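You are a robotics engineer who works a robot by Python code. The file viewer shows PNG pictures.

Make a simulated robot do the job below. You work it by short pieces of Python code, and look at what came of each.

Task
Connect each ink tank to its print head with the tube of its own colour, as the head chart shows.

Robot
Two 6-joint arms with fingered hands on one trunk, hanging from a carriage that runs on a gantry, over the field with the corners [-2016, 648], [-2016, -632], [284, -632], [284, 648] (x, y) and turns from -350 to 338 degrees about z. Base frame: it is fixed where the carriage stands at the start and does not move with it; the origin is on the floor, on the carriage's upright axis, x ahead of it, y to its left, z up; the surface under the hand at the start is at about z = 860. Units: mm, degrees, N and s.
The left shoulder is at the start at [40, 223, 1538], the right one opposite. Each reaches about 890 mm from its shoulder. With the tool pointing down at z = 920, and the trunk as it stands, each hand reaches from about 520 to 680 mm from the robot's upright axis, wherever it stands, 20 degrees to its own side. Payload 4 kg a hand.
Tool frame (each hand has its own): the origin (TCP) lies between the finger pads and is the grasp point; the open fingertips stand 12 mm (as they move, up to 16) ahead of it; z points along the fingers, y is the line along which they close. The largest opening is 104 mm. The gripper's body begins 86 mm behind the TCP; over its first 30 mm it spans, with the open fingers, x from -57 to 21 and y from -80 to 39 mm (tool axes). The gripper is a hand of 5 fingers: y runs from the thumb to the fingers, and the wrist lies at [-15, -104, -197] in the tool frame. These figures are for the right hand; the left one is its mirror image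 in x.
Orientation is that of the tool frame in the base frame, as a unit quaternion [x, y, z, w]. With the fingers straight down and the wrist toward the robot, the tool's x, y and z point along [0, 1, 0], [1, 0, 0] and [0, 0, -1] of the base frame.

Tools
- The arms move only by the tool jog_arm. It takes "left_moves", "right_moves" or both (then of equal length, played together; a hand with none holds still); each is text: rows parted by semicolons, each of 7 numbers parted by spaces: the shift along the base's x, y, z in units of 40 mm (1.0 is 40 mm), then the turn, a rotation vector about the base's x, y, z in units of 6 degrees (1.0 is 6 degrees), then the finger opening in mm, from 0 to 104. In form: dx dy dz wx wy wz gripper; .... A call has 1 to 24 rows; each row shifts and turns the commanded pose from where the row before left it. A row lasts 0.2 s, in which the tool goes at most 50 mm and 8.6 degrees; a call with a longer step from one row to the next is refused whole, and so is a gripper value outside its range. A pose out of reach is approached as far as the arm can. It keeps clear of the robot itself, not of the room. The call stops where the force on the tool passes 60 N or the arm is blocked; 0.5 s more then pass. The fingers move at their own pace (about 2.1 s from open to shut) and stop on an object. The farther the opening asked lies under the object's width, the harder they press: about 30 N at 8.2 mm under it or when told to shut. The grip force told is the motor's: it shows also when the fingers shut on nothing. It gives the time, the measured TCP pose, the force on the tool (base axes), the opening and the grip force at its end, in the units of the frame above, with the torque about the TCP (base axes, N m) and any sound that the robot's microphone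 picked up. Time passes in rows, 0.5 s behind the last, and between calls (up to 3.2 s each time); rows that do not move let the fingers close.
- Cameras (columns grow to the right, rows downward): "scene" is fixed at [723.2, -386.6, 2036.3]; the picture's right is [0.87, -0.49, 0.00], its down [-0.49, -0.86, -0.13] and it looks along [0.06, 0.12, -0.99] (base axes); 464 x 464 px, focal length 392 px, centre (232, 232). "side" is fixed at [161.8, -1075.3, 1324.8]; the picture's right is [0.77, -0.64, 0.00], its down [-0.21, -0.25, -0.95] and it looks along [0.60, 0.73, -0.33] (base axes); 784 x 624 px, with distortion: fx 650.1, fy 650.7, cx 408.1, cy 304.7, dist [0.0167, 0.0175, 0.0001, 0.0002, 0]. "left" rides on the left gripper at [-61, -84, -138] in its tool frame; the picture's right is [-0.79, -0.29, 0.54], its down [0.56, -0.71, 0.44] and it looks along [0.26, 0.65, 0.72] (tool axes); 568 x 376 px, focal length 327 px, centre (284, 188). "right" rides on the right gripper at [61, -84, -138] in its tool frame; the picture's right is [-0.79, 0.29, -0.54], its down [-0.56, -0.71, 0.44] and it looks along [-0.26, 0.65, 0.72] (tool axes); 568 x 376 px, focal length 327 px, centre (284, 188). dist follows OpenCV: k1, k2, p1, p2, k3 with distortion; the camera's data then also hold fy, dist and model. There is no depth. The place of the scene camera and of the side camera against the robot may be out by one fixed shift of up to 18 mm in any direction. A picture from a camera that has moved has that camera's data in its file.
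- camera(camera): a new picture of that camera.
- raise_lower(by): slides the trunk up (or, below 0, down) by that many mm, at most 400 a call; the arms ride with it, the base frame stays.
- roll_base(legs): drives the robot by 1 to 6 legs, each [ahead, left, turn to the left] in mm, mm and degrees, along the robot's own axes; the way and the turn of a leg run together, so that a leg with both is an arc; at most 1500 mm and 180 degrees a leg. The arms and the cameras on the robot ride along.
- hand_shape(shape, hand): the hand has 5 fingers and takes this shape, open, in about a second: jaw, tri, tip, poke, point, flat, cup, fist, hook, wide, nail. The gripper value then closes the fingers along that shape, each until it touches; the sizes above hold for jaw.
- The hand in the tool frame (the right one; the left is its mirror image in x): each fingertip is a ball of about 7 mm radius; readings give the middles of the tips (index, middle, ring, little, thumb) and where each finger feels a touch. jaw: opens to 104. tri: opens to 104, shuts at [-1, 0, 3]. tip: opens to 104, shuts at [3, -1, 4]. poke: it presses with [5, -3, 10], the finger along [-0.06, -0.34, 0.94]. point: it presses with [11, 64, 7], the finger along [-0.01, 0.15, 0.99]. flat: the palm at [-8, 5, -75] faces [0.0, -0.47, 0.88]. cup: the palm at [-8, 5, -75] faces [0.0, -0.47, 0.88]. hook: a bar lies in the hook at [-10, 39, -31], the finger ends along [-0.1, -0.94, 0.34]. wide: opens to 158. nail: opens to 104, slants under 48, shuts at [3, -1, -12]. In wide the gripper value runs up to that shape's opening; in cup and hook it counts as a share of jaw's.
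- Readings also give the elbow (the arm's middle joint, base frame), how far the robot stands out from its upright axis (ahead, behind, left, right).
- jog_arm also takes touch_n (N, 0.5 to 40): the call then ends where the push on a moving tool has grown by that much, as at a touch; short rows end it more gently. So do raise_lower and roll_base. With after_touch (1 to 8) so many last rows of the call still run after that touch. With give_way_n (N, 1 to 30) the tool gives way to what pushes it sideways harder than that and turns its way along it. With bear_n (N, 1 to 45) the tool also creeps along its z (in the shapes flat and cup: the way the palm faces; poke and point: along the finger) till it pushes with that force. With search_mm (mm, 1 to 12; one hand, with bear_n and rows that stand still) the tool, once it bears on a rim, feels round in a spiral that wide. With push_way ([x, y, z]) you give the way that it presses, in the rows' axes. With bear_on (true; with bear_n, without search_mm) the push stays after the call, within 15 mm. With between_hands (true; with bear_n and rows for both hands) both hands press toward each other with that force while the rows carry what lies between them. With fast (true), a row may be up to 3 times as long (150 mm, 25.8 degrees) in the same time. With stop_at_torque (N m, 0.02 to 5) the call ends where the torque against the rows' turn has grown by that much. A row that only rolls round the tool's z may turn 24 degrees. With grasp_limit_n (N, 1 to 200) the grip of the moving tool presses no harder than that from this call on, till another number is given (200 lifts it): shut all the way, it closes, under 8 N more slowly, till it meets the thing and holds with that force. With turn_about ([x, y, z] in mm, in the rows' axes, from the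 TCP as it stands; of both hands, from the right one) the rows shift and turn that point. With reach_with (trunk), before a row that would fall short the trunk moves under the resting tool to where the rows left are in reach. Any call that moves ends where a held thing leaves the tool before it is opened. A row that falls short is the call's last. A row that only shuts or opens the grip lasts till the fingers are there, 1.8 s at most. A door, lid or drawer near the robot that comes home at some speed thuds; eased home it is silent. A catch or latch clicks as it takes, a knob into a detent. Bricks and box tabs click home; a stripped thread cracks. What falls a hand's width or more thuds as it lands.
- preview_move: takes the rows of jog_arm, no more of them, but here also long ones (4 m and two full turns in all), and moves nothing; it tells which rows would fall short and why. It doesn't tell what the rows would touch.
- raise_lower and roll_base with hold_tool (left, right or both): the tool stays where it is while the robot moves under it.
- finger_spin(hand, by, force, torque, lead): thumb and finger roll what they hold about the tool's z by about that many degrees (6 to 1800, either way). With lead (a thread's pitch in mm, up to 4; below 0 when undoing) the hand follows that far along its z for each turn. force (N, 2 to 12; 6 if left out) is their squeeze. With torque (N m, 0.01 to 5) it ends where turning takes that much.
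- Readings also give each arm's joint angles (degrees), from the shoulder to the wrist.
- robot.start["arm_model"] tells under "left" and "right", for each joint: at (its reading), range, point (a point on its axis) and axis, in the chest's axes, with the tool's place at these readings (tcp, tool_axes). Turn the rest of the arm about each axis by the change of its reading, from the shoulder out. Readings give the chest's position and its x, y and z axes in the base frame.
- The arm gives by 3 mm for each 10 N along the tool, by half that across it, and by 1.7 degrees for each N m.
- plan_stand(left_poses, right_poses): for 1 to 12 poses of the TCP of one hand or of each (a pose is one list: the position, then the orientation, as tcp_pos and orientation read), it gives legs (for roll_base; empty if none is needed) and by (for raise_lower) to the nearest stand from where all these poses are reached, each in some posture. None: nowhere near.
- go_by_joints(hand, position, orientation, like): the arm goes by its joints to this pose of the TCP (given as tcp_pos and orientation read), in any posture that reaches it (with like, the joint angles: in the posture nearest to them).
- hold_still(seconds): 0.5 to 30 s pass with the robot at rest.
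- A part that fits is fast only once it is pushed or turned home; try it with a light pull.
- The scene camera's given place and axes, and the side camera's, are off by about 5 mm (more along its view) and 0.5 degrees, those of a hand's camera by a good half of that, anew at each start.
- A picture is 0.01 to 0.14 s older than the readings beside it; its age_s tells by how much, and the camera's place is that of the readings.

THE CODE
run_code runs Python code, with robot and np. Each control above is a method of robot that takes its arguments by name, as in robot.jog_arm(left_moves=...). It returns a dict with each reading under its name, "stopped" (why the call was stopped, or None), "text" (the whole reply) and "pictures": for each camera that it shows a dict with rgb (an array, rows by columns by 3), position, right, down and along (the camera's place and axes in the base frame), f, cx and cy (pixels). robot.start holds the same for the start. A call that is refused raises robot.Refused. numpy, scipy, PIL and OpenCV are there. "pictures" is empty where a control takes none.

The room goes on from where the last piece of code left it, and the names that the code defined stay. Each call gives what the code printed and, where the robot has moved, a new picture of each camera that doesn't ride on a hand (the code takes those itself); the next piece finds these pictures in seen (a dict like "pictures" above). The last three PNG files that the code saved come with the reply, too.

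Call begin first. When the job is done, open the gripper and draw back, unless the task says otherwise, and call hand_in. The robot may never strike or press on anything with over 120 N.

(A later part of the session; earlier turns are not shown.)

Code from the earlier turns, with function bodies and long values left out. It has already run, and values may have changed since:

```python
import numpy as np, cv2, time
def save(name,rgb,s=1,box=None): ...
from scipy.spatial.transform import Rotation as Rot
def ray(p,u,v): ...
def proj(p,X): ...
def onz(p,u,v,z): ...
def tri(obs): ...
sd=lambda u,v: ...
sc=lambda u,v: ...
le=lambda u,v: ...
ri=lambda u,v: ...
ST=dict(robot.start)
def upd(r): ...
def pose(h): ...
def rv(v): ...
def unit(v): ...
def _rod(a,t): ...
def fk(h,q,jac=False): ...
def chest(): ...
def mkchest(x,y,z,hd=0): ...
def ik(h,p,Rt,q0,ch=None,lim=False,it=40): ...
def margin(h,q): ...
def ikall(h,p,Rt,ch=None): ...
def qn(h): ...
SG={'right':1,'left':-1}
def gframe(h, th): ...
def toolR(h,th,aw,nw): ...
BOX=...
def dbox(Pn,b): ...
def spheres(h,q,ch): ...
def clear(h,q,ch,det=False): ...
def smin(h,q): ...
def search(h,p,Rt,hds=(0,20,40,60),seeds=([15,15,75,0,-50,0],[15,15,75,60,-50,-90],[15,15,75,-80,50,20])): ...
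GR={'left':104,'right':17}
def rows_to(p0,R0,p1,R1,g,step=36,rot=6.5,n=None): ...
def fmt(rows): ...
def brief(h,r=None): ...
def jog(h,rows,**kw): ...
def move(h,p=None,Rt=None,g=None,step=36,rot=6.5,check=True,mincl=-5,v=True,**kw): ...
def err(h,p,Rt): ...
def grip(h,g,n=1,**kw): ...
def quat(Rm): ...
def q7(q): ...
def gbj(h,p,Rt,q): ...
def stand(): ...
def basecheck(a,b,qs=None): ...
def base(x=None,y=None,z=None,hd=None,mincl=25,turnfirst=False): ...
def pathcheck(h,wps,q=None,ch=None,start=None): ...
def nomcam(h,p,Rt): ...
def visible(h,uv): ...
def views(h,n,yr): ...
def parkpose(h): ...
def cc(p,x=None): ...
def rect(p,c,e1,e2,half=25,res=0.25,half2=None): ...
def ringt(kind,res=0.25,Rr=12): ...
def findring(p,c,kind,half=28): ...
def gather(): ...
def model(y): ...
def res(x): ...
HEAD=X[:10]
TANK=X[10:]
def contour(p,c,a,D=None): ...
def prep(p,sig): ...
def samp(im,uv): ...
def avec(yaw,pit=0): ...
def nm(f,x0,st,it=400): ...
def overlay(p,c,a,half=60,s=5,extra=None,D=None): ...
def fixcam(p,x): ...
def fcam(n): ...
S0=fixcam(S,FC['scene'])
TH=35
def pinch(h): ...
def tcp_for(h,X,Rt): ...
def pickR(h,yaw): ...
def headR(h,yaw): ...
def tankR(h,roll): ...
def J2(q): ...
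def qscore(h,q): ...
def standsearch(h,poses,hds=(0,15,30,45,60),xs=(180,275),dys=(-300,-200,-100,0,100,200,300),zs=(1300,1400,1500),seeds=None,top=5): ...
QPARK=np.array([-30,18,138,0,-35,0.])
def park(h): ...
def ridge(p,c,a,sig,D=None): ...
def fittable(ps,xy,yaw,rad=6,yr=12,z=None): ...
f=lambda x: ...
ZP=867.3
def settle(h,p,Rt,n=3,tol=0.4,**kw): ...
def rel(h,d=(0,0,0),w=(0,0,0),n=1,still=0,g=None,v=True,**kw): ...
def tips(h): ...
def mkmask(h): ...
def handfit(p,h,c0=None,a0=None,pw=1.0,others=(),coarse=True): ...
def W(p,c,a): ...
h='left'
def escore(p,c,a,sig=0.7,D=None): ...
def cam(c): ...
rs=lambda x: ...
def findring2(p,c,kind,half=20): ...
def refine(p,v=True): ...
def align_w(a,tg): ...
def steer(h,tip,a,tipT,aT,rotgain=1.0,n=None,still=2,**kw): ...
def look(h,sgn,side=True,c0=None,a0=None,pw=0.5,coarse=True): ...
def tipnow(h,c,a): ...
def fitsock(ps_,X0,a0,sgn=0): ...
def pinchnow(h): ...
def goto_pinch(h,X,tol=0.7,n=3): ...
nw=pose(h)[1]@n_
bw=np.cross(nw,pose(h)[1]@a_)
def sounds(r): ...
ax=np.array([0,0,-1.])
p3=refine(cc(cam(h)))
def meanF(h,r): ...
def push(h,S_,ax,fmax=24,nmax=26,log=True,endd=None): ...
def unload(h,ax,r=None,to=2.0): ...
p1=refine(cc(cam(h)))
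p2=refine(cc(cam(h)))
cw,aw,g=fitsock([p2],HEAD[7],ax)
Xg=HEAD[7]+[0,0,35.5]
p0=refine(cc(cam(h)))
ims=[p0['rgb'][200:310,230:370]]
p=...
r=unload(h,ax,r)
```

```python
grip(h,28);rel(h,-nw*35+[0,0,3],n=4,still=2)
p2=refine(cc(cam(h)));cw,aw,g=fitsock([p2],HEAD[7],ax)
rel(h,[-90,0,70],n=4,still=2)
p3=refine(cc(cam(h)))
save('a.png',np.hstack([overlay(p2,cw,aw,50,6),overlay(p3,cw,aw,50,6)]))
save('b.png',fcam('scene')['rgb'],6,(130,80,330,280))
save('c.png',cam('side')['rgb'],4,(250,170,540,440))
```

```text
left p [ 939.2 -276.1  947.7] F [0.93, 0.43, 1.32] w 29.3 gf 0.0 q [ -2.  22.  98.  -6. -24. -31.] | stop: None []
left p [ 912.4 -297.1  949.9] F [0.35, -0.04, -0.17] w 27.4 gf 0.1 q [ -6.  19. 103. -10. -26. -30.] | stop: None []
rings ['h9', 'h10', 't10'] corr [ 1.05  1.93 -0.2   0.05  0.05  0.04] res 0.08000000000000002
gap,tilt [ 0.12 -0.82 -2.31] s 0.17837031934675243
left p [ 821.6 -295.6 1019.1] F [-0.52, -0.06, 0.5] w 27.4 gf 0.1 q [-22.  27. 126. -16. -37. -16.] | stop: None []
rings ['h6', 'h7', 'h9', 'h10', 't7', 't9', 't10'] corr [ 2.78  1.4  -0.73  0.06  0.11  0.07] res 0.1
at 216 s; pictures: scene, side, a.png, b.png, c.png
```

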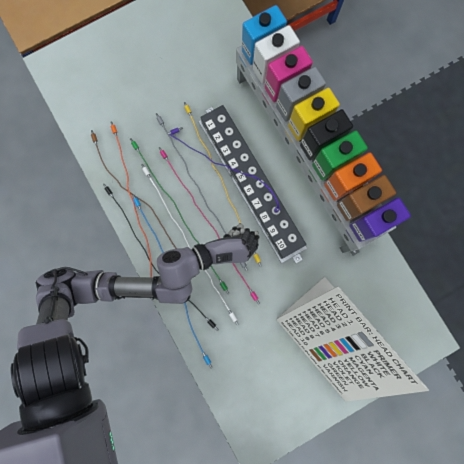

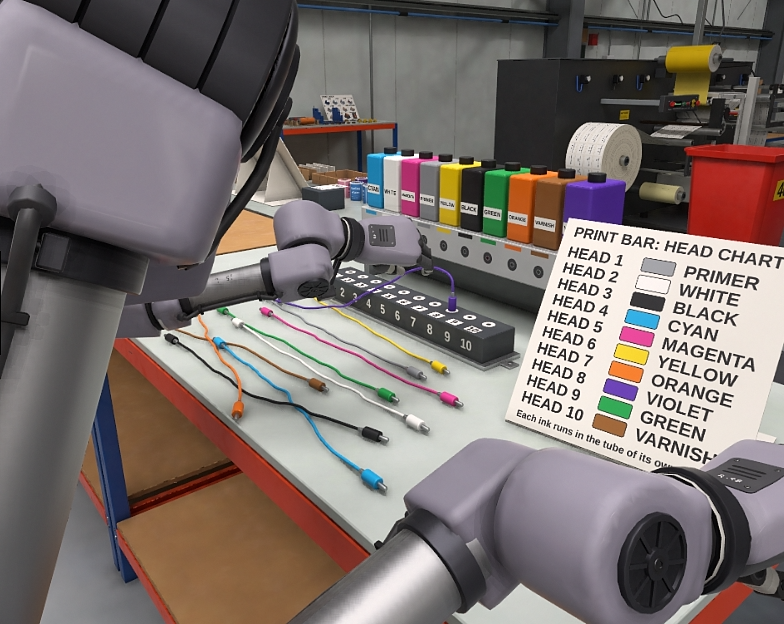

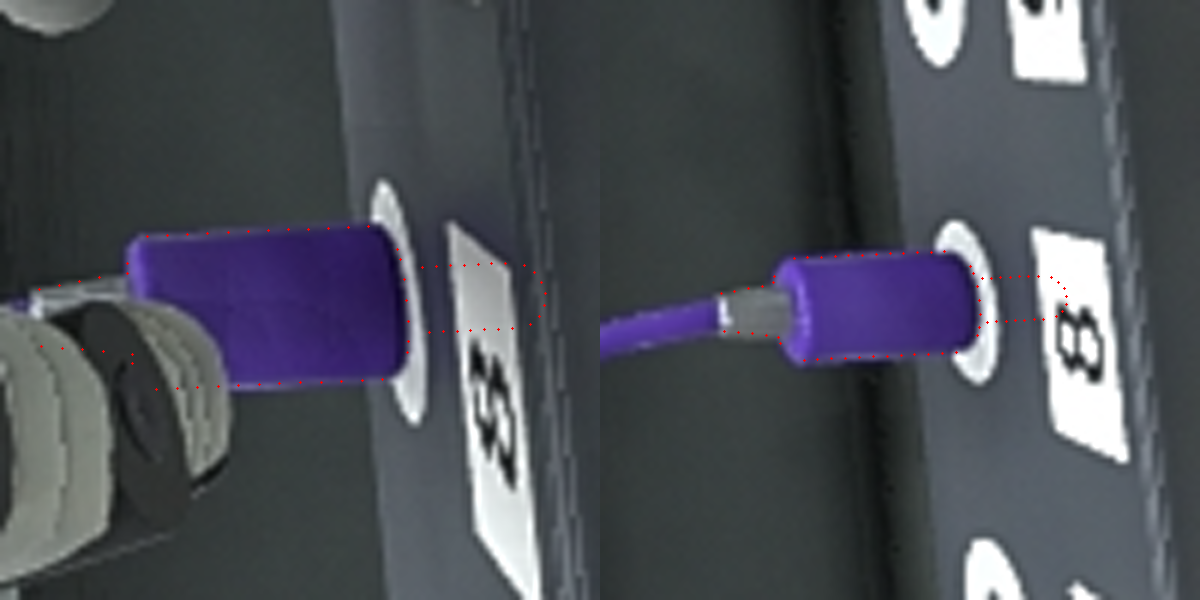

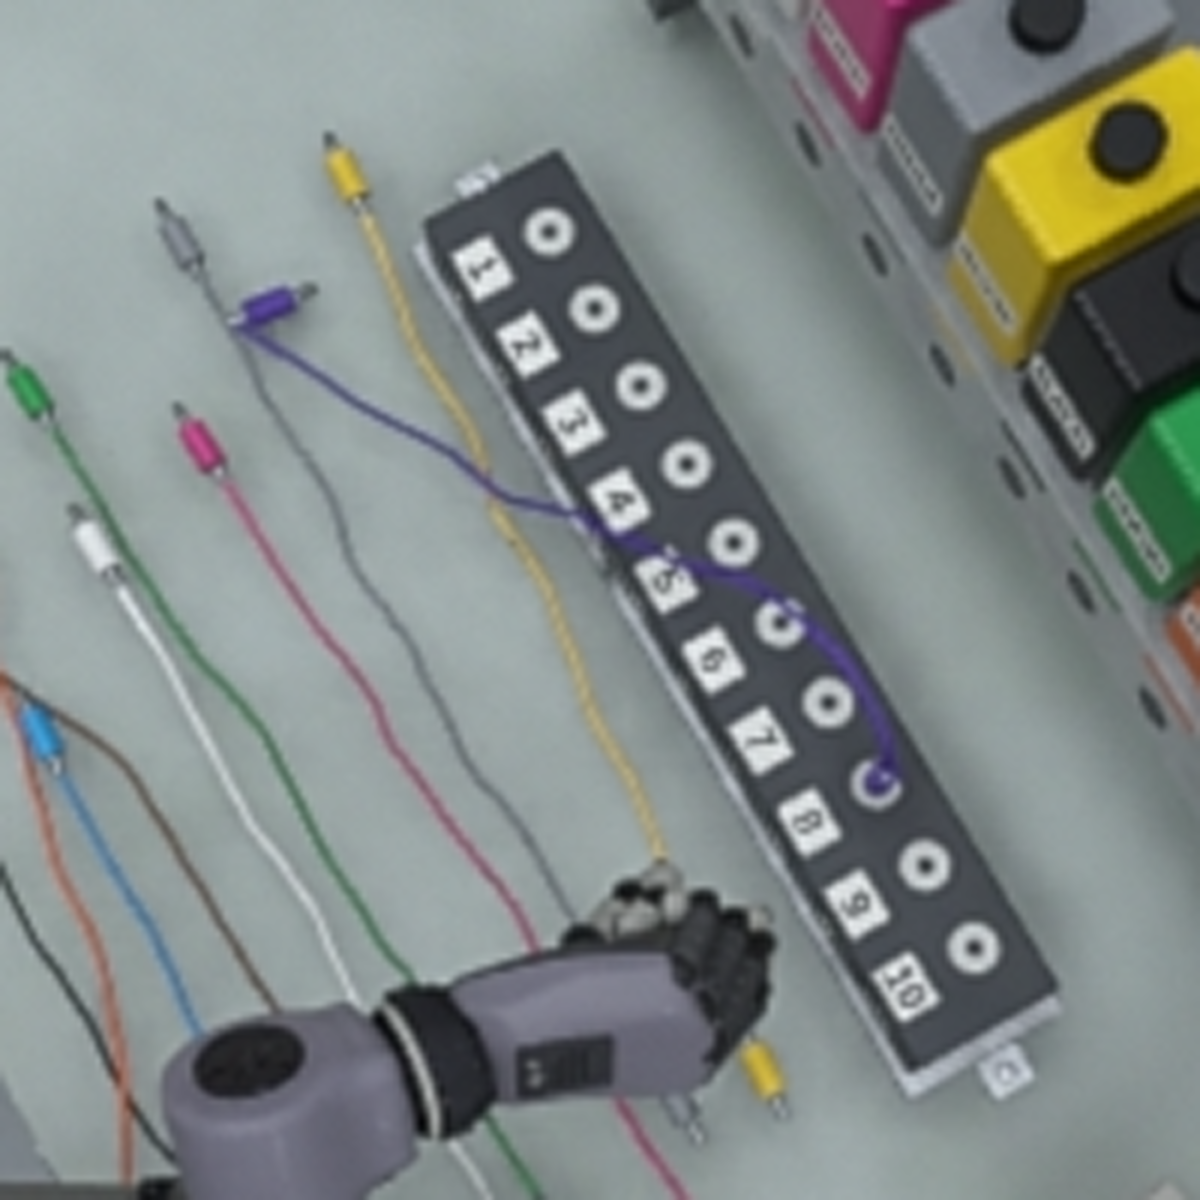

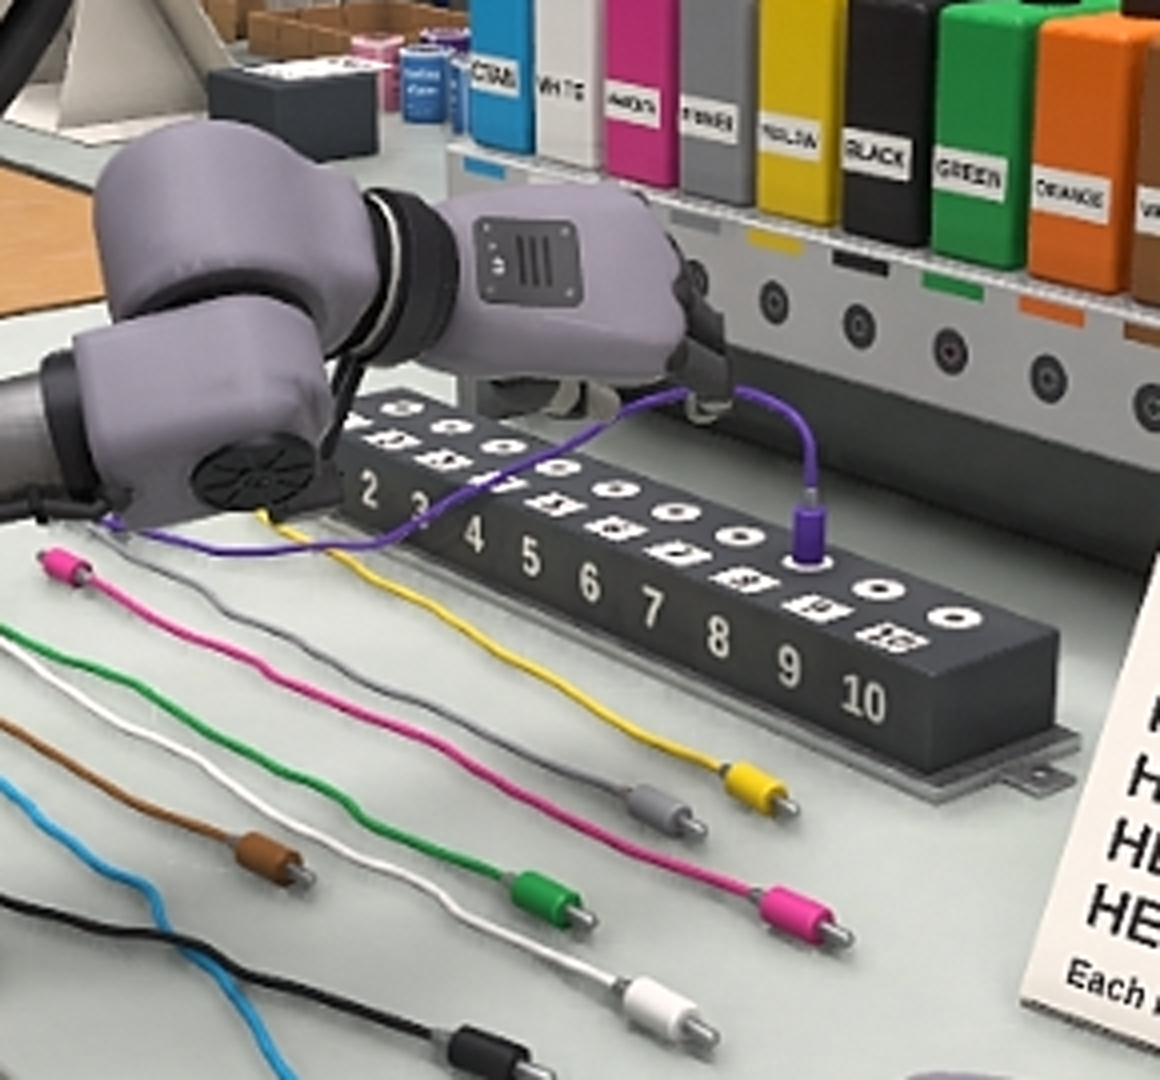

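```python
BOX['bar']=([872,-400,860],[958,76,916]);BOX['rack']=([1043,-475,860],[1160,152,1030]);BOX['tanks']=([1052,-470,1030],[1155,146,1175])
AXH=np.array([0,0,-1.]);AXT=np.array([1.,0,0])
COL=['grey','white','black','cyan','magenta','yellow','orange','violet','green','brown']
TCOL=['cyan','white','magenta','grey','yellow','black','green','orange','brown','violet']
def sock(kind,col): return (HEAD[COL.index(col)],AXH) if kind=='h' else (TANK[TCOL.index(col)],AXT)
def insposes(h,kind,col,ang):
    S_,ax_=sock(kind,col);Rt=headR(h,ang) if kind=='h' else tankR(h,ang)
    end=tcp_for(h,S_-ax_*14,Rt);hov=tcp_for(h,S_-ax_*(27.7+30),Rt)
    car=hov+([-90,0,45] if kind=='h' else [-75,0,85])
    return [(car,Rt),(hov,Rt),(end,Rt)]
def pickposes(h,X,yaw,lift=130):
    Rt=pickR(h,yaw);g=tcp_for(h,np.r_[X[:2],870.5],Rt)
    return [(g-avec(yaw)*35+[0,0,35],Rt),(g,Rt),(g+[0,0,lift],Rt)]
SEEDS=[np.array(s,float) for s in([10,15,90,0,-55,20],[25,20,70,20,-80,130],[10,25,90,-20,-35,-30],[10,10,90,-20,-60,90])]
def solve(h,poses,ch):
    for sd_ in SEEDS[:2]:
        q=sd_;qs=[]
        for p,Rt in poses:
            q,ok=ik(h,p,Rt,q,ch,it=15)
            if not ok or margin(h,q)<5 or q[1]<-5 or q[4]>-12: qs=None;break
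            qs.append(q)
        if qs is not None: return min(qscore(h,q) for q in qs),qs
    return None
def plan(h,X,yaw,kind,col,angs,anchor=None,hds=(0,15,30,45,60),xs=(120,200,275),zs=(1330,1410,1490),top=1,verbose=True,lift=130):
    s=SG[h];PP=pickposes(h,X,yaw,lift);cands=[];o='left' if h=='right' else 'right'
    ys=np.arange(-600,601,75)
    for hd in hds:
      for cx in xs:
        for cz in zs:
          A={}
          for y in ys:
            if abs(y-(X[1]+s*(180-hd*2.5)))>380: continue
            ch=mkchest(cx,y,cz,s*hd);r=solve(h,PP,ch)
            if r: A[y]=r
          if not A: continue
          for ia,ang in enumerate(angs):
            IP=insposes(h,kind,col,ang)
            for y in ys:
              if abs(y-(IP[1][0][1]+s*(180-hd*2.5)))>380: continue
              r=solve(h,IP,mkchest(cx,y,cz,s*hd))
              if not r: continue
              for yA,ra in A.items():
                cands.append((min(r[0],ra[0])+0.2*r[0]-(0 if yA==y else 7+abs(yA-y)/150)-3*ia,hd,cx,cz,yA,y,ang,ra[1],r[1]))
    cands.sort(key=lambda c:-c[0]);out=[];n=0
    for sc_,hd,cx,cz,yA,yB,ang,qa,qb in cands[:600]:
        chA=mkchest(cx,yA,cz,s*hd);chB=mkchest(cx,yB,cz,s*hd)
        if min(clear(h,q,chA) for q in qa)<0 or min(clear(h,q,chB) for q in qb)<-8: continue
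        a4=np.array([cx,yA,cz,s*hd],float);b4=np.array([cx,yB,cz,s*hd],float)
        if basecheck(a4,b4,{h:qb[0],o:QPARK})<28: continue
        IP=insposes(h,kind,col,ang);carA=(IP[0][0]+[0,yA-yB,0],IP[0][1])
        if anchor is not None and np.linalg.norm(carA[0]-anchor)>400: continue
        pc=pathcheck(h,[carA],qa[-1],chA,PP[-1])
        if not pc['ok'] or pc['m']<4 or pc['cl']<15 or pc['sm']<25 or pc['j2']<-7 or np.abs(pc['q']-qb[0]).max()>3: continue
        out.append(dict(h=h,A=a4,B=b4,ang=ang,kind=kind,col=col,qa=qa,qb=qb,X=X,yaw=yaw,lift=lift))
        if verbose: print(round(sc_,1),h,'A',a4,'yB',yB,'ang',ang,qa[1].round(),qb[2].round(),pc,clear(h,qb[2],chB,True))
        if len(out)>=top: break
    return out
def scn(u,v,z=None): return onz(S0,u,v,z or ZP)
def plugxy(tail,tip):
    a=scn(*tail);b=scn(*tip);return a,np.degrees(np.arctan2(*(b-a)[1::-1]))
X,yaw=plugxy((130+272/6,80+307/6),(130+312/6,80+289/6));print(X,yaw)
t=time.time()
for h_ in('left','right'):
    PLN=plan(h_,X,yaw,'t','violet',(45,60,30),anchor=HEAD[7]+[0,0,40],top=3);print(time.time()-t)
```

```text
[796.99  97.47 867.3 ] -4.277827470876382
64.9 left A [ 275. -375. 1490.  -15.] yB -600 ang 60 [ -5.  22.  63. -29. -51. 148.] [ 39.  12.  45.  26. -65. 128.] {'ok': True, 'm': 24, 'cl': 130, 'sm': 86, 'j2': 16, 'q': array([ 14.,  16.,  99.,  27., -90., 146.])} {'table': (108, 17), 'bar': (56, 17), 'rack': (21, 19), 'tanks': (10, 18), 'chart': (63, 16)}
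64.5 left A [ 275. -300. 1490.  -15.] yB -600 ang 60 [ -5.  14.  67. -36. -57. 148.] [ 39.  12.  45.  26. -65. 128.] {'ok': True, 'm': 23, 'cl': 130, 'sm': 90, 'j2': 16, 'q': array([ 14.,  16.,  99.,  27., -90., 146.])} {'table': (108, 17), 'bar': (56, 17), 'rack': (21, 19), 'tanks': (10, 18), 'chart': (63, 16)}
63.4 left A [ 275. -225. 1490.  -15.] yB -600 ang 60 [ -3.   6.  68. -44. -61. 149.] [ 39.  12.  45.  26. -65. 128.] {'ok': True, 'm': 22, 'cl': 130, 'sm': 93, 'j2': 8, 'q': array([ 14.,  16.,  99.,  27., -90., 146.])} {'table': (108, 17), 'bar': (56, 17), 'rack': (21, 19), 'tanks': (10, 18), 'chart': (63, 16)}
8.064845561981201
54.5 right A [ 275.  525. 1410.   15.] yB 0 ang 30 [ -7.  20.  84. -27. -75. 145.] [ 41.  30.  45.  12. -71. 117.] {'ok': True, 'm': 18, 'cl': 138, 'sm': 54, 'j2': 34, 'q': array([  7.,  53.,  99.,  37., -90., 141.])} {'table': (125, 17), 'bar': (88, 16), 'rack': (23, 19), 'tanks': (10, 18), 'chart': (-6, 15)}
53.4 right A [ 275.  450. 1410.   15.] yB 0 ang 30 [ -4.   9.  84. -37. -78. 143.] [ 41.  30.  45.  12. -71. 117.] {'ok': True, 'm': 14, 'cl': 138, 'sm': 54, 'j2': 20, 'q': array([  7.,  53.,  99.,  37., -90., 141.])} {'table': (125, 17), 'bar': (88, 16), 'rack': (23, 19), 'tanks': (10, 18), 'chart': (-6, 15)}
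51.4 right A [ 275.  450. 1490.   15.] yB -75 ang 30 [  0.   7.  65. -42. -66. 154.] [ 42.  21.  34.   3. -60. 123.] {'ok': True, 'm': 24, 'cl': 138, 'sm': 86, 'j2': 14, 'q': array([ 10.,  32.,  94.,  17., -90., 137.])} {'table': (125, 17), 'bar': (88, 16), 'rack': (23, 19), 'tanks': (10, 18), 'chart': (-6, 15)}
17.891860723495483
at 216 s; pictures: none, as the robot has not moved
```

```python
def setgrip(h,g): 
    if GR[h]!=g: grip(h,g)
def travel(h,p,Rt,qgoal=None,mincl=15,step=40,rot=7,zs=(None,1060,1110),**kw):
    # Cartesian move, directly or over a raised via point
    p0,R0_=pose(h);w=Rot.from_matrix(Rt@R0_.T).as_rotvec();opts=[[(p,Rt)]]
    for z in zs[1:]:
        for t in(0.5,0.3,0.7):
            for dx in(0,-60,60):
                m=p0+(p-p0)*t+[dx,0,0];m[2]=z
                opts.append([(m,Rot.from_rotvec(w*t).as_matrix()@R0_),(p,Rt)])
    cl0=min(mincl,clear(h,qn(h),chest())-3)
    for o in opts:
        c=pathcheck(h,o)
        if c['ok'] and c['m']>=2 and c['cl']>=cl0 and c['sm']>18 and c['j2']>-9 and (qgoal is None or np.abs(c['q']-qgoal).max()<25):
            rows=[];a,b=p0,R0_
            for p1,R1 in o: rows+=rows_to(a,b,p1,R1,GR[h],step,rot);a,b=p1,R1
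            r=jog(h,rows,**kw);brief(h,r)
            if r['stopped'] or np.linalg.norm(pose(h)[0]-p)>8: raise Exception('travel fell short '+r['text'])
            return r
    raise Exception('no travel path '+str(pathcheck(h,opts[0])))
def park(h):
    if np.abs(qn(h)-QPARK).max()<8: return
    cp,cR=chest();p,Rr=fk(h,QPARK);travel(h,cp+cR@p,cR@Rr,QPARK,step=45,rot=8)
def gostand(A,h=None):
    o='left' if h=='right' else 'right'
    park(o)
    a=stand()
    if np.abs(a-A).max()<14 and abs(a[3]-A[3])<2: return
    for tf in(False,True):
        try: base(*A,turnfirst=tf,mincl=45);return
        except Exception as e:
            if 'base path' not in str(e): raise
    park(h)
    try: base(*A)
    except Exception as e:
        if 'base path' not in str(e): raise
        base(*A,turnfirst=True)
def lookplug(P_,open_=34):
    h=P_['h'];PP=pickposes(h,P_['X'],P_['yaw']);GR[h]=open_
    travel(h,PP[0][0]+[0,0,90],PP[0][1],P_['qa'][2]);move(h,*PP[0],v=False);rel(h,still=2,v=False)
    p=cc(cam(h));c,y,s=fittable([p],P_['X'],P_['yaw'],rad=7,yr=15);print('plug',c,round(y,1),round(s,2))
    P_['X'],P_['yaw'],P_['p']=c,y,p
    big=cv2.resize(p['rgb'],None,fx=1.6,fy=1.6,interpolation=cv2.INTER_CUBIC);ov=overlay(p,c,avec(y),60,5)
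    save('a.png',np.hstack([big[:600],ov]));return s
PLN=plan('left',X,yaw,'t','violet',(60,),anchor=HEAD[7]+[0,0,40],hds=(15,),xs=(275,),zs=(1490,))[0]
base(z=1490)
gostand(PLN['A'],'left')
lookplug(PLN)
```

```text
67.9 left A [ 275. -375. 1490.  -15.] yB -600 ang 60 [ -5.  22.  63. -29. -51. 148.] [ 39.  12.  45.  26. -65. 128.] {'ok': True, 'm': 24, 'cl': 130, 'sm': 86, 'j2': 16, 'q': array([ 14.,  16.,  99.,  27., -90., 146.])} {'table': (108, 17), 'bar': (56, 17), 'rack': (21, 19), 'tanks': (10, 18), 'chart': (63, 16)}
stand [ 274.6 -576.3 1488.4  -14.7]
stand [ 278.4 -369.  1489.2  -14.8]
left p [757.1 100.3 996.1] F [0.1, 0.8, 0.5] w 31.7 gf 0.1 q [-22.  34. 100. -15. -73. 145.] | stop: None []
plug [795.63 101.34 867.3 ] -7.6 0.5
at 227 s; pictures: scene, side, a.png
```

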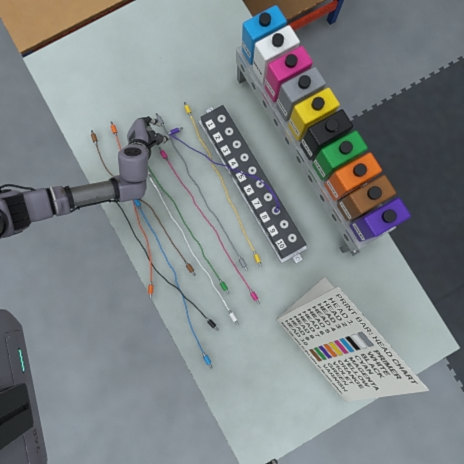

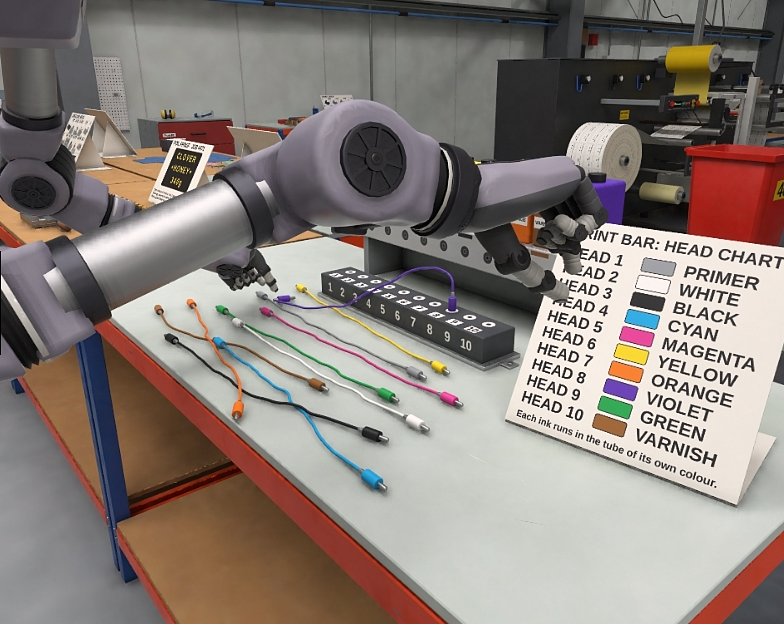

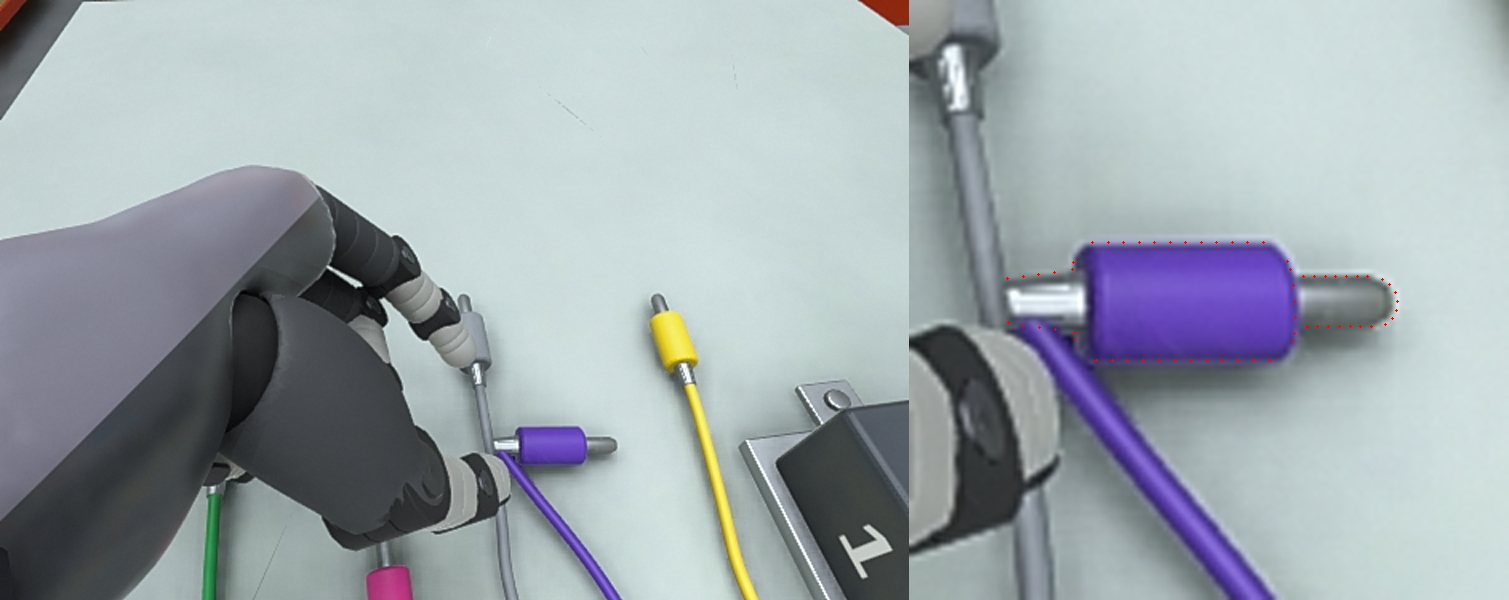

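```python
def camp(h):
    p=cc(cam(h));return p['tp']+p['tR']@pinch(h),p
def thumbdir(h,Rt):
    a_,n_=gframe(h,TH);b=Rt@np.cross(n_,a_);return b*(-SG[h])
def grab(P_,open_=26,shift=0.0,along=-1.0,gl=20,lift=25):
    h=P_['h'];c,y=P_['X'],P_['yaw'];Rt=pickR(h,y);td=thumbdir(h,Rt)
    G=c+avec(y)*along+td*(0.5+shift);G[2]=870.0;GR[h]=open_
    P0,p=camp(h);w=np.degrees(Rot.from_matrix(Rt@p['tR'].T).as_rotvec())
    d=tcp_for(h,G+[0,0,20],Rt)-p['tp'];rel(h,d,w,n=max(4,int(np.linalg.norm(w)/4)),still=3,v=False)
    P0,p=camp(h);rel(h,G+[0,0,7]-P0,n=3,still=2,v=False)
    P0,p=camp(h)
    try:
        c2,y2,s2=fittable([p],c,y,rad=2,yr=3)
        if s2>0.3 and np.linalg.norm(c2-c)<3.5: G[:2]+=(c2-c)[:2]*0.7
    except Exception as e: print(e)
    d=G-P0;print('above',-d)
    rel(h,[d[0],d[1],d[2]+3],n=2,still=2,v=False)
    for i in range(9):
        r=rel(h,(0,0,-1.0),still=3,v=False)
        if meanF(h,r)[2]>1.3: break
    P0,p=camp(h);print('touch at',P0-G,meanF(h,r),r.get(h+'_touch'))
    GR[h]=0;rel(h,grasp_limit_n=gl,v=False);r=rel(h,still=2)
    r=rel(h,(0,0,lift),n=4,still=3);print(sounds(r))
    p2=cc(cam(h));p2['sgn']=0;c_,a_=handfit(p2,h,c0=pinch(h)+gframe(h,TH)[1]*3.3,pw=3);P_['c'],P_['a']=c_,a_
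    save('a.png',np.hstack([overlay(p,c,avec(y),70,4),overlay(p2,*W(p2,c_,a_),56,5)]))
    return r
r=grab(PLN,open_=24,shift=-2.5,along=0.5)
```

```text
above [2.52 1.22 7.59]
touch at [-0.45  1.02  0.46] [-1.45 -0.23  3.34] [None, None, None, None, [4.7, -21.7, 11.9]]
left p [791.5 103.4 871.3] F [0.58, -0.67, 4.4] w 8.1 gf 19.8 q [ -7.  23.  64. -28. -48. 146.] | stop: None ['left_touch: [[-4.8, 6.8, 3.8], -, -, -, [1.1, -9.6, 4.1]]']
left p [791.2 103.6 895.9] F [-0.14, -0.16, -0.34] w 8.9 gf 9.3 q [-10.  25.  71. -25. -52. 144.] | stop: None ['left_touch: [[-6.5, 6.3, 4.3], -, -, -, [-2.4, -9.1, 3.1]]']
[]
handfit c(a,b,n)=[-1.67 -2.54  4.38] ang(b,n)=[-3.97  1.53] tip=[25.95 -4.46  5.12] s=0.323
at 237 s; pictures: scene, side, a.png
```

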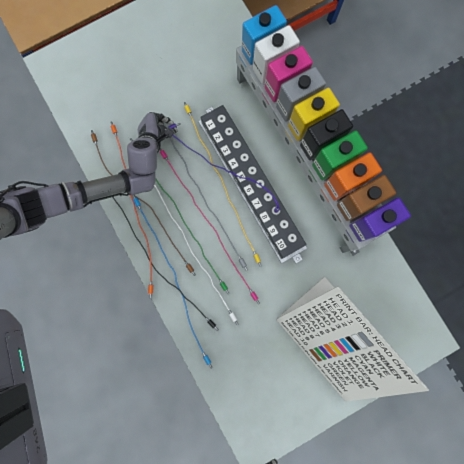

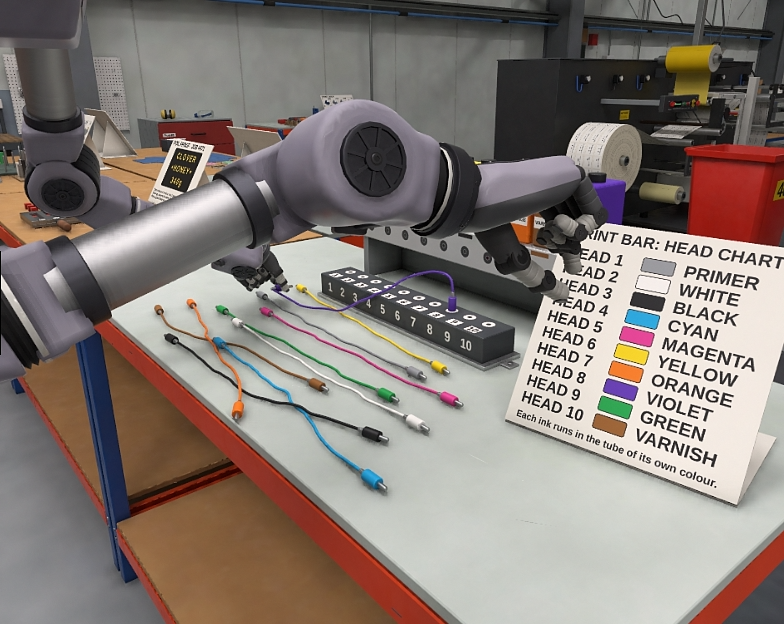

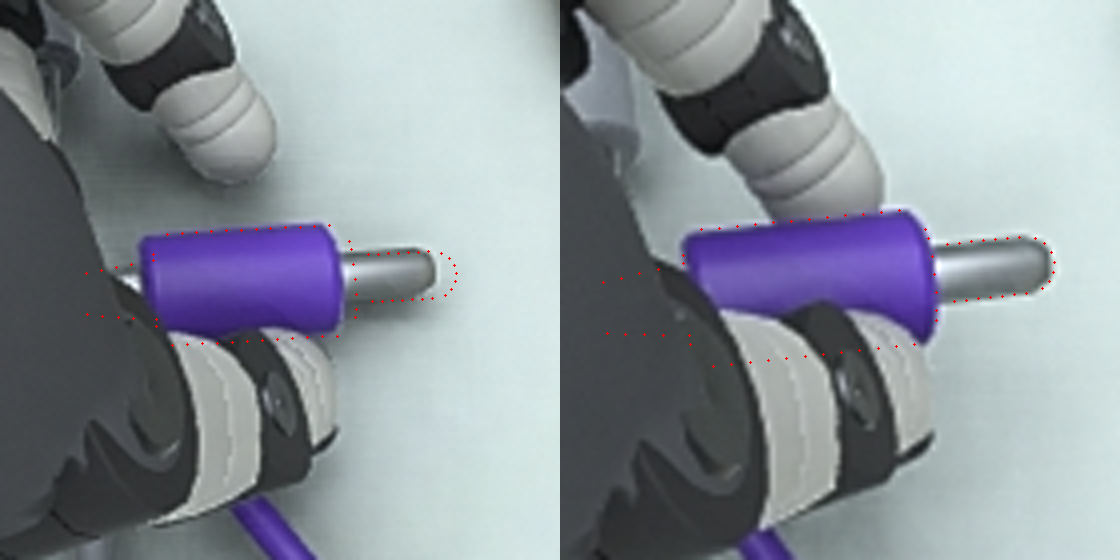

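```python
def carry(P_,pre=(0,0,90)):
    h=P_['h'];IP=insposes(h,P_['kind'],P_['col'],P_['ang'])
    if pre is not None: rel(h,pre,n=5,v=False)
    a=stand();B=P_['B'];same=abs(P_['A'][1]-B[1])<1
    dy=0 if same else a[1]-B[1]
    travel(h,IP[0][0]+[0,dy,0],IP[0][1],P_['qb'][0],step=22,rot=5)
    if not same: base(x=B[0],y=B[1],hd=B[3])
    travel(h,*IP[0],step=20,rot=5)
    if ST[h+'_grip_width']<5: raise Exception('lost plug')
def hover(P_,sgn=None,side=False):
    h=P_['h'];IP=insposes(h,P_['kind'],P_['col'],P_['ang']);S_,ax_=sock(P_['kind'],P_['col'])
    move(h,*IP[1],step=15,mincl=-10,v=False);rel(h,still=3)
    sgn=(-1 if P_['kind']=='h' else 0) if sgn is None else sgn
    L_=look(h,sgn,side=side,c0=pinch(h)+gframe(h,TH)[1]*3.3,pw=0.5 if side else 3);P_['L']=L_;P_['c'],P_['a']=L_['c'],L_['a']
    print('tip-socket',L_['tip']-S_,'axis',L_['aw'])
    big=cv2.resize(L_['p']['rgb'],None,fx=1.6,fy=1.6,interpolation=cv2.INTER_CUBIC)
    save('a.png',np.hstack([big[:600],L_['im']]))
carry(PLN,pre=(0,-45,85))
hover(PLN)
```

```text
left p [ 906.2 -211.4 1073. ] F [0.0, 0.8, 0.4] w 9.2 gf 9.1 q [ 14.  15.  99.  26. -90. 145.] | stop: None ['left_touch: [[-5.2, 6.6, 4.2], -, -, -, [-1.6, -8.4, 3.1]]']
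stand [ 280.  -597.6 1489.7  -14.8]
left p [ 906.5 -439.1 1075.6] F [-0.4, -0.2, 0.1] w 9.2 gf 8.7 q [ 14.  14. 100.  26. -91. 146.] | stop: None ['left_touch: [[-5.1, 5.4, 4.4], -, -, -, [-2.1, -8.3, 3.3]]']
left p [ 980.6 -440.9  989.3] F [-0.21, 0.28, -0.48] w 8.7 gf 9.3 q [ 27.  11.  66.  24. -72. 134.] | stop: None ['left_touch: [[-5.2, 5.7, 4.1], -, -, -, [-2.2, -8.1, 3.2]]']
rings ['h9', 't9', 't10'] corr [ 0.42 -0.06  1.32 -0.01 -0.03  0.01] res 0.12
handfit c(a,b,n)=[-2.36 -2.17  3.58] ang(b,n)=[-1.36  2.49] tip=[25.31 -2.83  4.79] s=0.345
tip-socket [-33.68  -2.47  -3.59] axis [ 1.   -0.03 -0.04]
at 248 s; pictures: scene, side, a.png
```

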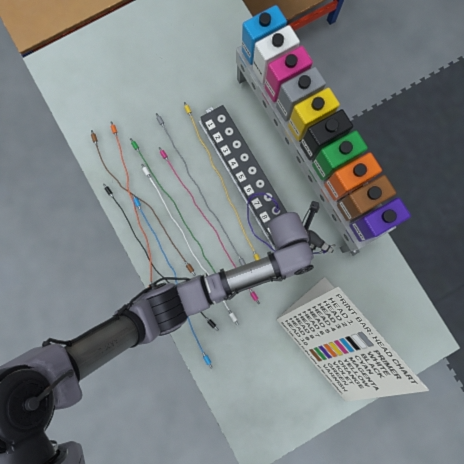

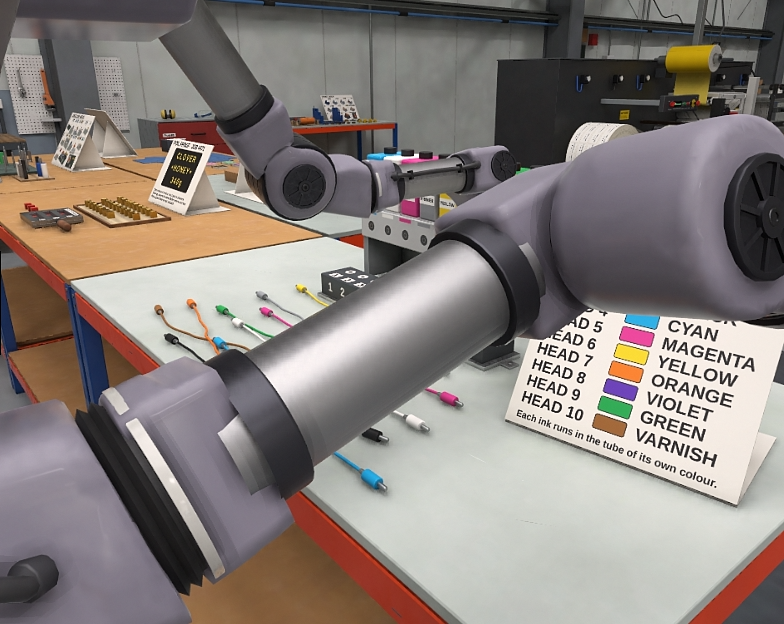

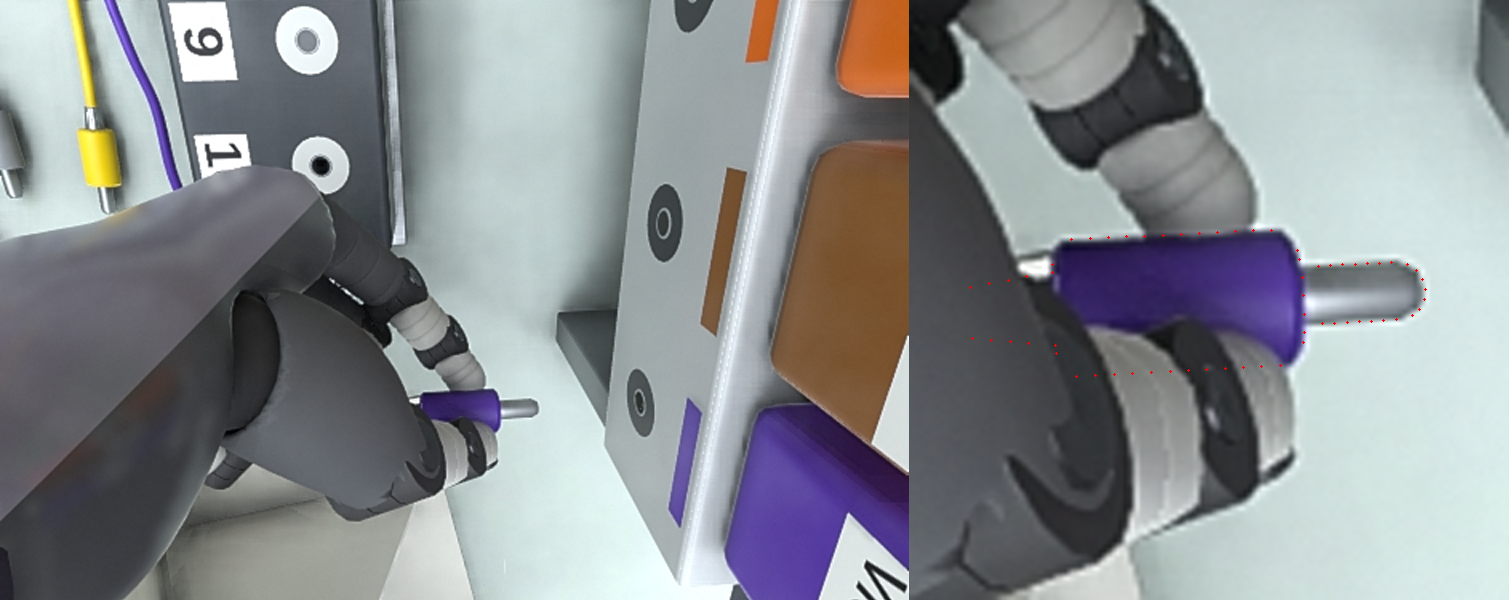

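```python
def enter(P_,fstop=7):
    h=P_['h'];S_,ax_=sock(P_['kind'],P_['col']);L_=P_['L'];c,a=P_['c'],P_['a']
    steer(h,L_['tip'],L_['aw'],S_-ax_*10,ax_,rotgain=0.8,v=False)
    for k in range(3):
        t_,a_,p=tipnow(h,c,a);d=S_-ax_*(3.0 if k else 4.5)-t_;lat=d-ax_*(d@ax_)
        if k and np.linalg.norm(lat)<0.7: break
        rel(h,d,n=2,still=2,v=False)
    t_,a_,p=tipnow(h,c,a);print('before',t_-S_,a_);ims=[p['rgb'][200:320,214:384] if h=='left' else p['rgb'][200:320,184:354]]
    r=rel(h,still=3,v=False);F0=meanF(h,r);out=[];ok=False
    for i in range(12):
        dep=(t_-S_)@ax_;F=meanF(h,r)-F0;fa=-F@ax_;latF=F+ax_*fa;e=S_-t_;e-=ax_*(e@ax_)
        d=ax_*2.0+(np.clip(e*0.5,-.6,.6) if dep<0.5 and fa<1 else np.clip(latF*0.25,-1,1))
        r=rel(h,d,still=3,v=False,grasp_limit_n=30);t_,a_,p=tipnow(h,c,a);dep=(t_-S_)@ax_;F=meanF(h,r)-F0;fa=-F@ax_
        out.append(f"[{dep:.1f} {fa:.1f} l{np.linalg.norm(F+ax_*fa):.1f} w{r[h+'_grip_width']}{sounds(r) or ''}]")
        if fa>4 and dep<3.5: break
        if fa>fstop or dep>12.5: ok=True;break
    print(' '.join(out));print('entered' if ok else 'MISSED',t_-S_,F)
    ims.append(p['rgb'][200:320,214:384] if h=='left' else p['rgb'][200:320,184:354]);save('b.png',np.hstack(ims),4);return ok
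enter(PLN)
```

```text
before [-5.49  0.49  0.41] [ 1.   -0.01 -0.01]
[-2.6 0.1 l0.3 w9.3] [-1.3 -0.1 l0.5 w9.3] [0.9 0.1 l0.4 w9.3] [3.0 -0.0 l0.5 w9.3] [4.4 1.3 l0.3 w9.3] [5.9 2.0 l0.2 w7.2] [6.9 3.3 l0.9 w6.9] [8.0 6.0 l0.9 w7.2] [9.8 6.4 l0.4 w7.6] [10.4 11.7 l3.6 w7.8]
entered [10.38  0.67 -2.74] [-11.67  -0.85   3.48]
at 261 s; pictures: scene, side, b.png
```

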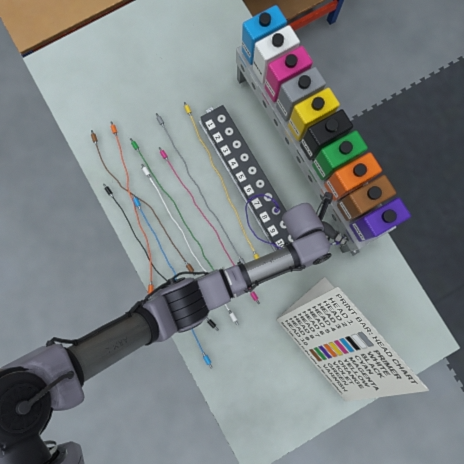

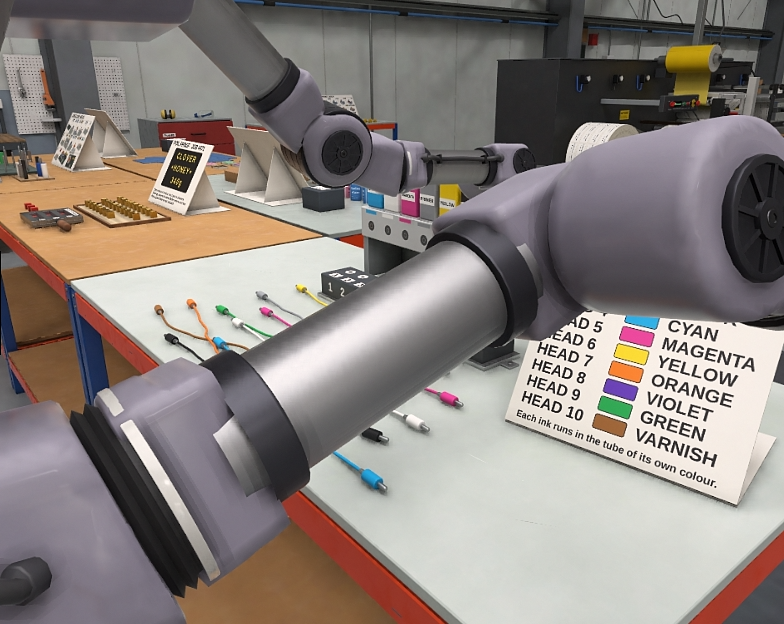

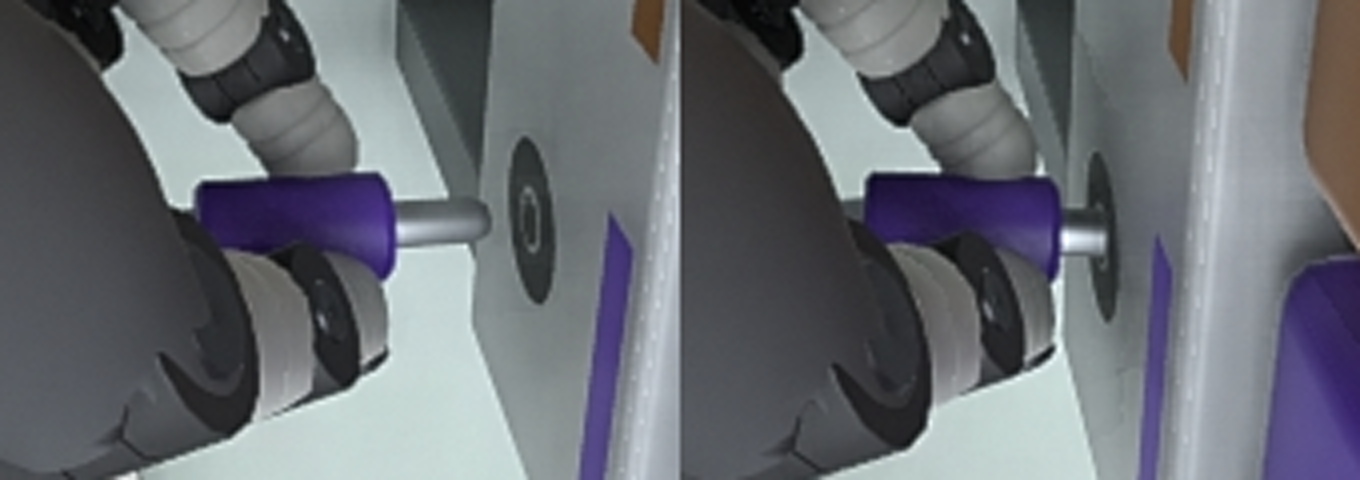

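```python
def push(h,S_,ax,fmax=22,nmax=26,endd=9.5):
    r=rel(h,still=3,v=False);snap=False;out=[];k=0
    for i in range(nmax):
        F=meanF(h,r);fa=-F@ax;lat=F-ax*(F@ax)
        st=2.2 if fa<10 and not snap else 1.5
        d=np.clip(lat*0.25,-1.2,1.2)+ax*(st if np.linalg.norm(lat)<3 else 0.6)
        r=rel(h,d,still=3,v=False);F=meanF(h,r);P_,p=pinchnow(h);so=sounds(r);snap=snap or any('snap' in s or 'click' in s for s in so)
        dep=-(P_-S_)@ax;out.append(f"[{dep:.1f} {-F@ax:.1f} l{np.linalg.norm(F-ax*(F@ax)):.1f} w{r[h+'_grip_width']}{' '+str(so) if so else ''}]")
        if -F@ax>fmax or r['stopped'] or r[h+'_grip_width']<5.5 or dep<endd: break
        if snap:
            k+=1
            if -F@ax>12 or k>3: break
    print(' '.join(out))
    return snap,r,p
def frames(h):
    a_,n_=gframe(h,TH);Rt=pose(h)[1];return Rt@n_,thumbdir(h,Rt)
def fitsock(ps_,X0,a0,sgn=0):
    e1=unit(np.cross(a0,[0,1,0.]));e2=np.cross(a0,e1)
    for q in ps_: q['sgn']=sgn;q['k']=40
    def pos(x):
        a=unit(a0+np.radians(x[1])*e1+np.radians(x[2])*e2);return X0-a*(13+x[0])+x[3]*e1+x[4]*e2,a
    def sc1(q,c,a):
        uv,n,w=contour(q,c,a);im=prep(q,.7);d=.8
        g=np.linalg.norm(samp(im,uv+n*d)-samp(im,uv-n*d),axis=1);t=np.c_[-n[:,1],n[:,0]];g=np.maximum(g-.7*np.linalg.norm(samp(im,uv+t*d)-samp(im,uv-t*d),axis=1),0)
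        w=w.copy();w[24:38]=0;w[46:53]=0;w[53:]*=2.5
        if 'mask' in q: w=w*samp(q['mask'][...,None],uv)[:,0]
        return (w*g/(g+40)).sum()/50
    f=lambda x:-sum(sc1(q,*pos(x)) for q in ps_)+0.003*((x[1]/4)**2+(x[2]/4)**2+(x[3]/.6)**2+(x[4]/.6)**2)
    C=[np.array([g,i,j,0,0]) for g in np.arange(-1,12,.5) for i in(-5,0,5) for j in(-5,0,5)];s=[f(x) for x in C]
    r=min([nm(f,C[i],[.4,2,2,.3,.3]) for i in np.argsort(s)[:4]],key=lambda r:r.fun);print('gap,tilt,off',r.x,'s',round(-r.fun,2));return pos(r.x)+(r.x[0],)
def reseat(P_,open_=22,gap=None):
    h=P_['h'];S_,ax_=sock(P_['kind'],P_['col'])
    r=unload(h,ax_,to=1.0);GR[h]=open_;rel(h,v=False);rel(h,still=1,v=False)
    p=refine(cc(cam(h)),False);cw,aw,g=fitsock([p],S_,ax_);im=[overlay(p,cw,aw,50,5)]
    g=float(np.clip(g,5.5,9)) if gap is None else gap
    nw,td=frames(h);Xg=S_-ax_*(g+13+3.0)+td*0.3
    goto_pinch(h,Xg)
    GR[h]=0;rel(h,grasp_limit_n=30,v=False)
    if ST[h+'_grip_width']<5.5: raise Exception('nothing in the pinch '+str(ST[h+'_grip_width']))
    snap,r,p0=push(h,S_,ax_)
    r=unload(h,ax_,r);GR[h]=open_+2;rel(h,v=False)
    rel(h,-nw*10-ax_*3,n=2,still=2,v=False)
    p2=refine(cc(cam(h)),False);cw,aw,g=fitsock([p2],S_,ax_);im+=[overlay(p0,cw,aw,50,5),overlay(p2,cw,aw,50,5)]
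    save('c.png',np.hstack(im));print('SNAP' if snap else 'no snap','gap',round(g,1));return snap,g
reseat(PLN)
```

```text
unloaded [-1.62 -1.26 -0.39]
gap,tilt,off [ 5.57  5.51 -3.28 -0.16 -0.12] s 0.6
pinch err [ 1.15 -0.48  1.21]
[19.8 0.6 l0.6 w10.1] [19.4 4.6 l1.7 w10.2] [17.8 8.9 l2.8 w10.2] [18.7 14.2 l4.1 w10.2] [18.3 15.3 l3.6 w10.2] [18.9 15.7 l2.1 w10.2] [16.3 14.9 l1.9 w10.0] [15.4 13.2 l0.9 w10.0] [14.1 15.5 l2.2 w10.0] [13.0 14.1 l1.6 w10.0] [12.5 16.9 l2.0 w10.1] [11.8 17.9 l2.1 w10.1] [12.2 17.8 l1.2 w10.1] [9.6 19.0 l1.3 w10.1] [8.6 20.7 l2.7 w10.0]
unloaded [-2.68  0.74 -6.21]
gap,tilt,off [ 6.93  1.02  3.03 -0.4  -0.49] s 0.46
no snap gap 6.9
at 291 s; pictures: scene, side, c.png
```

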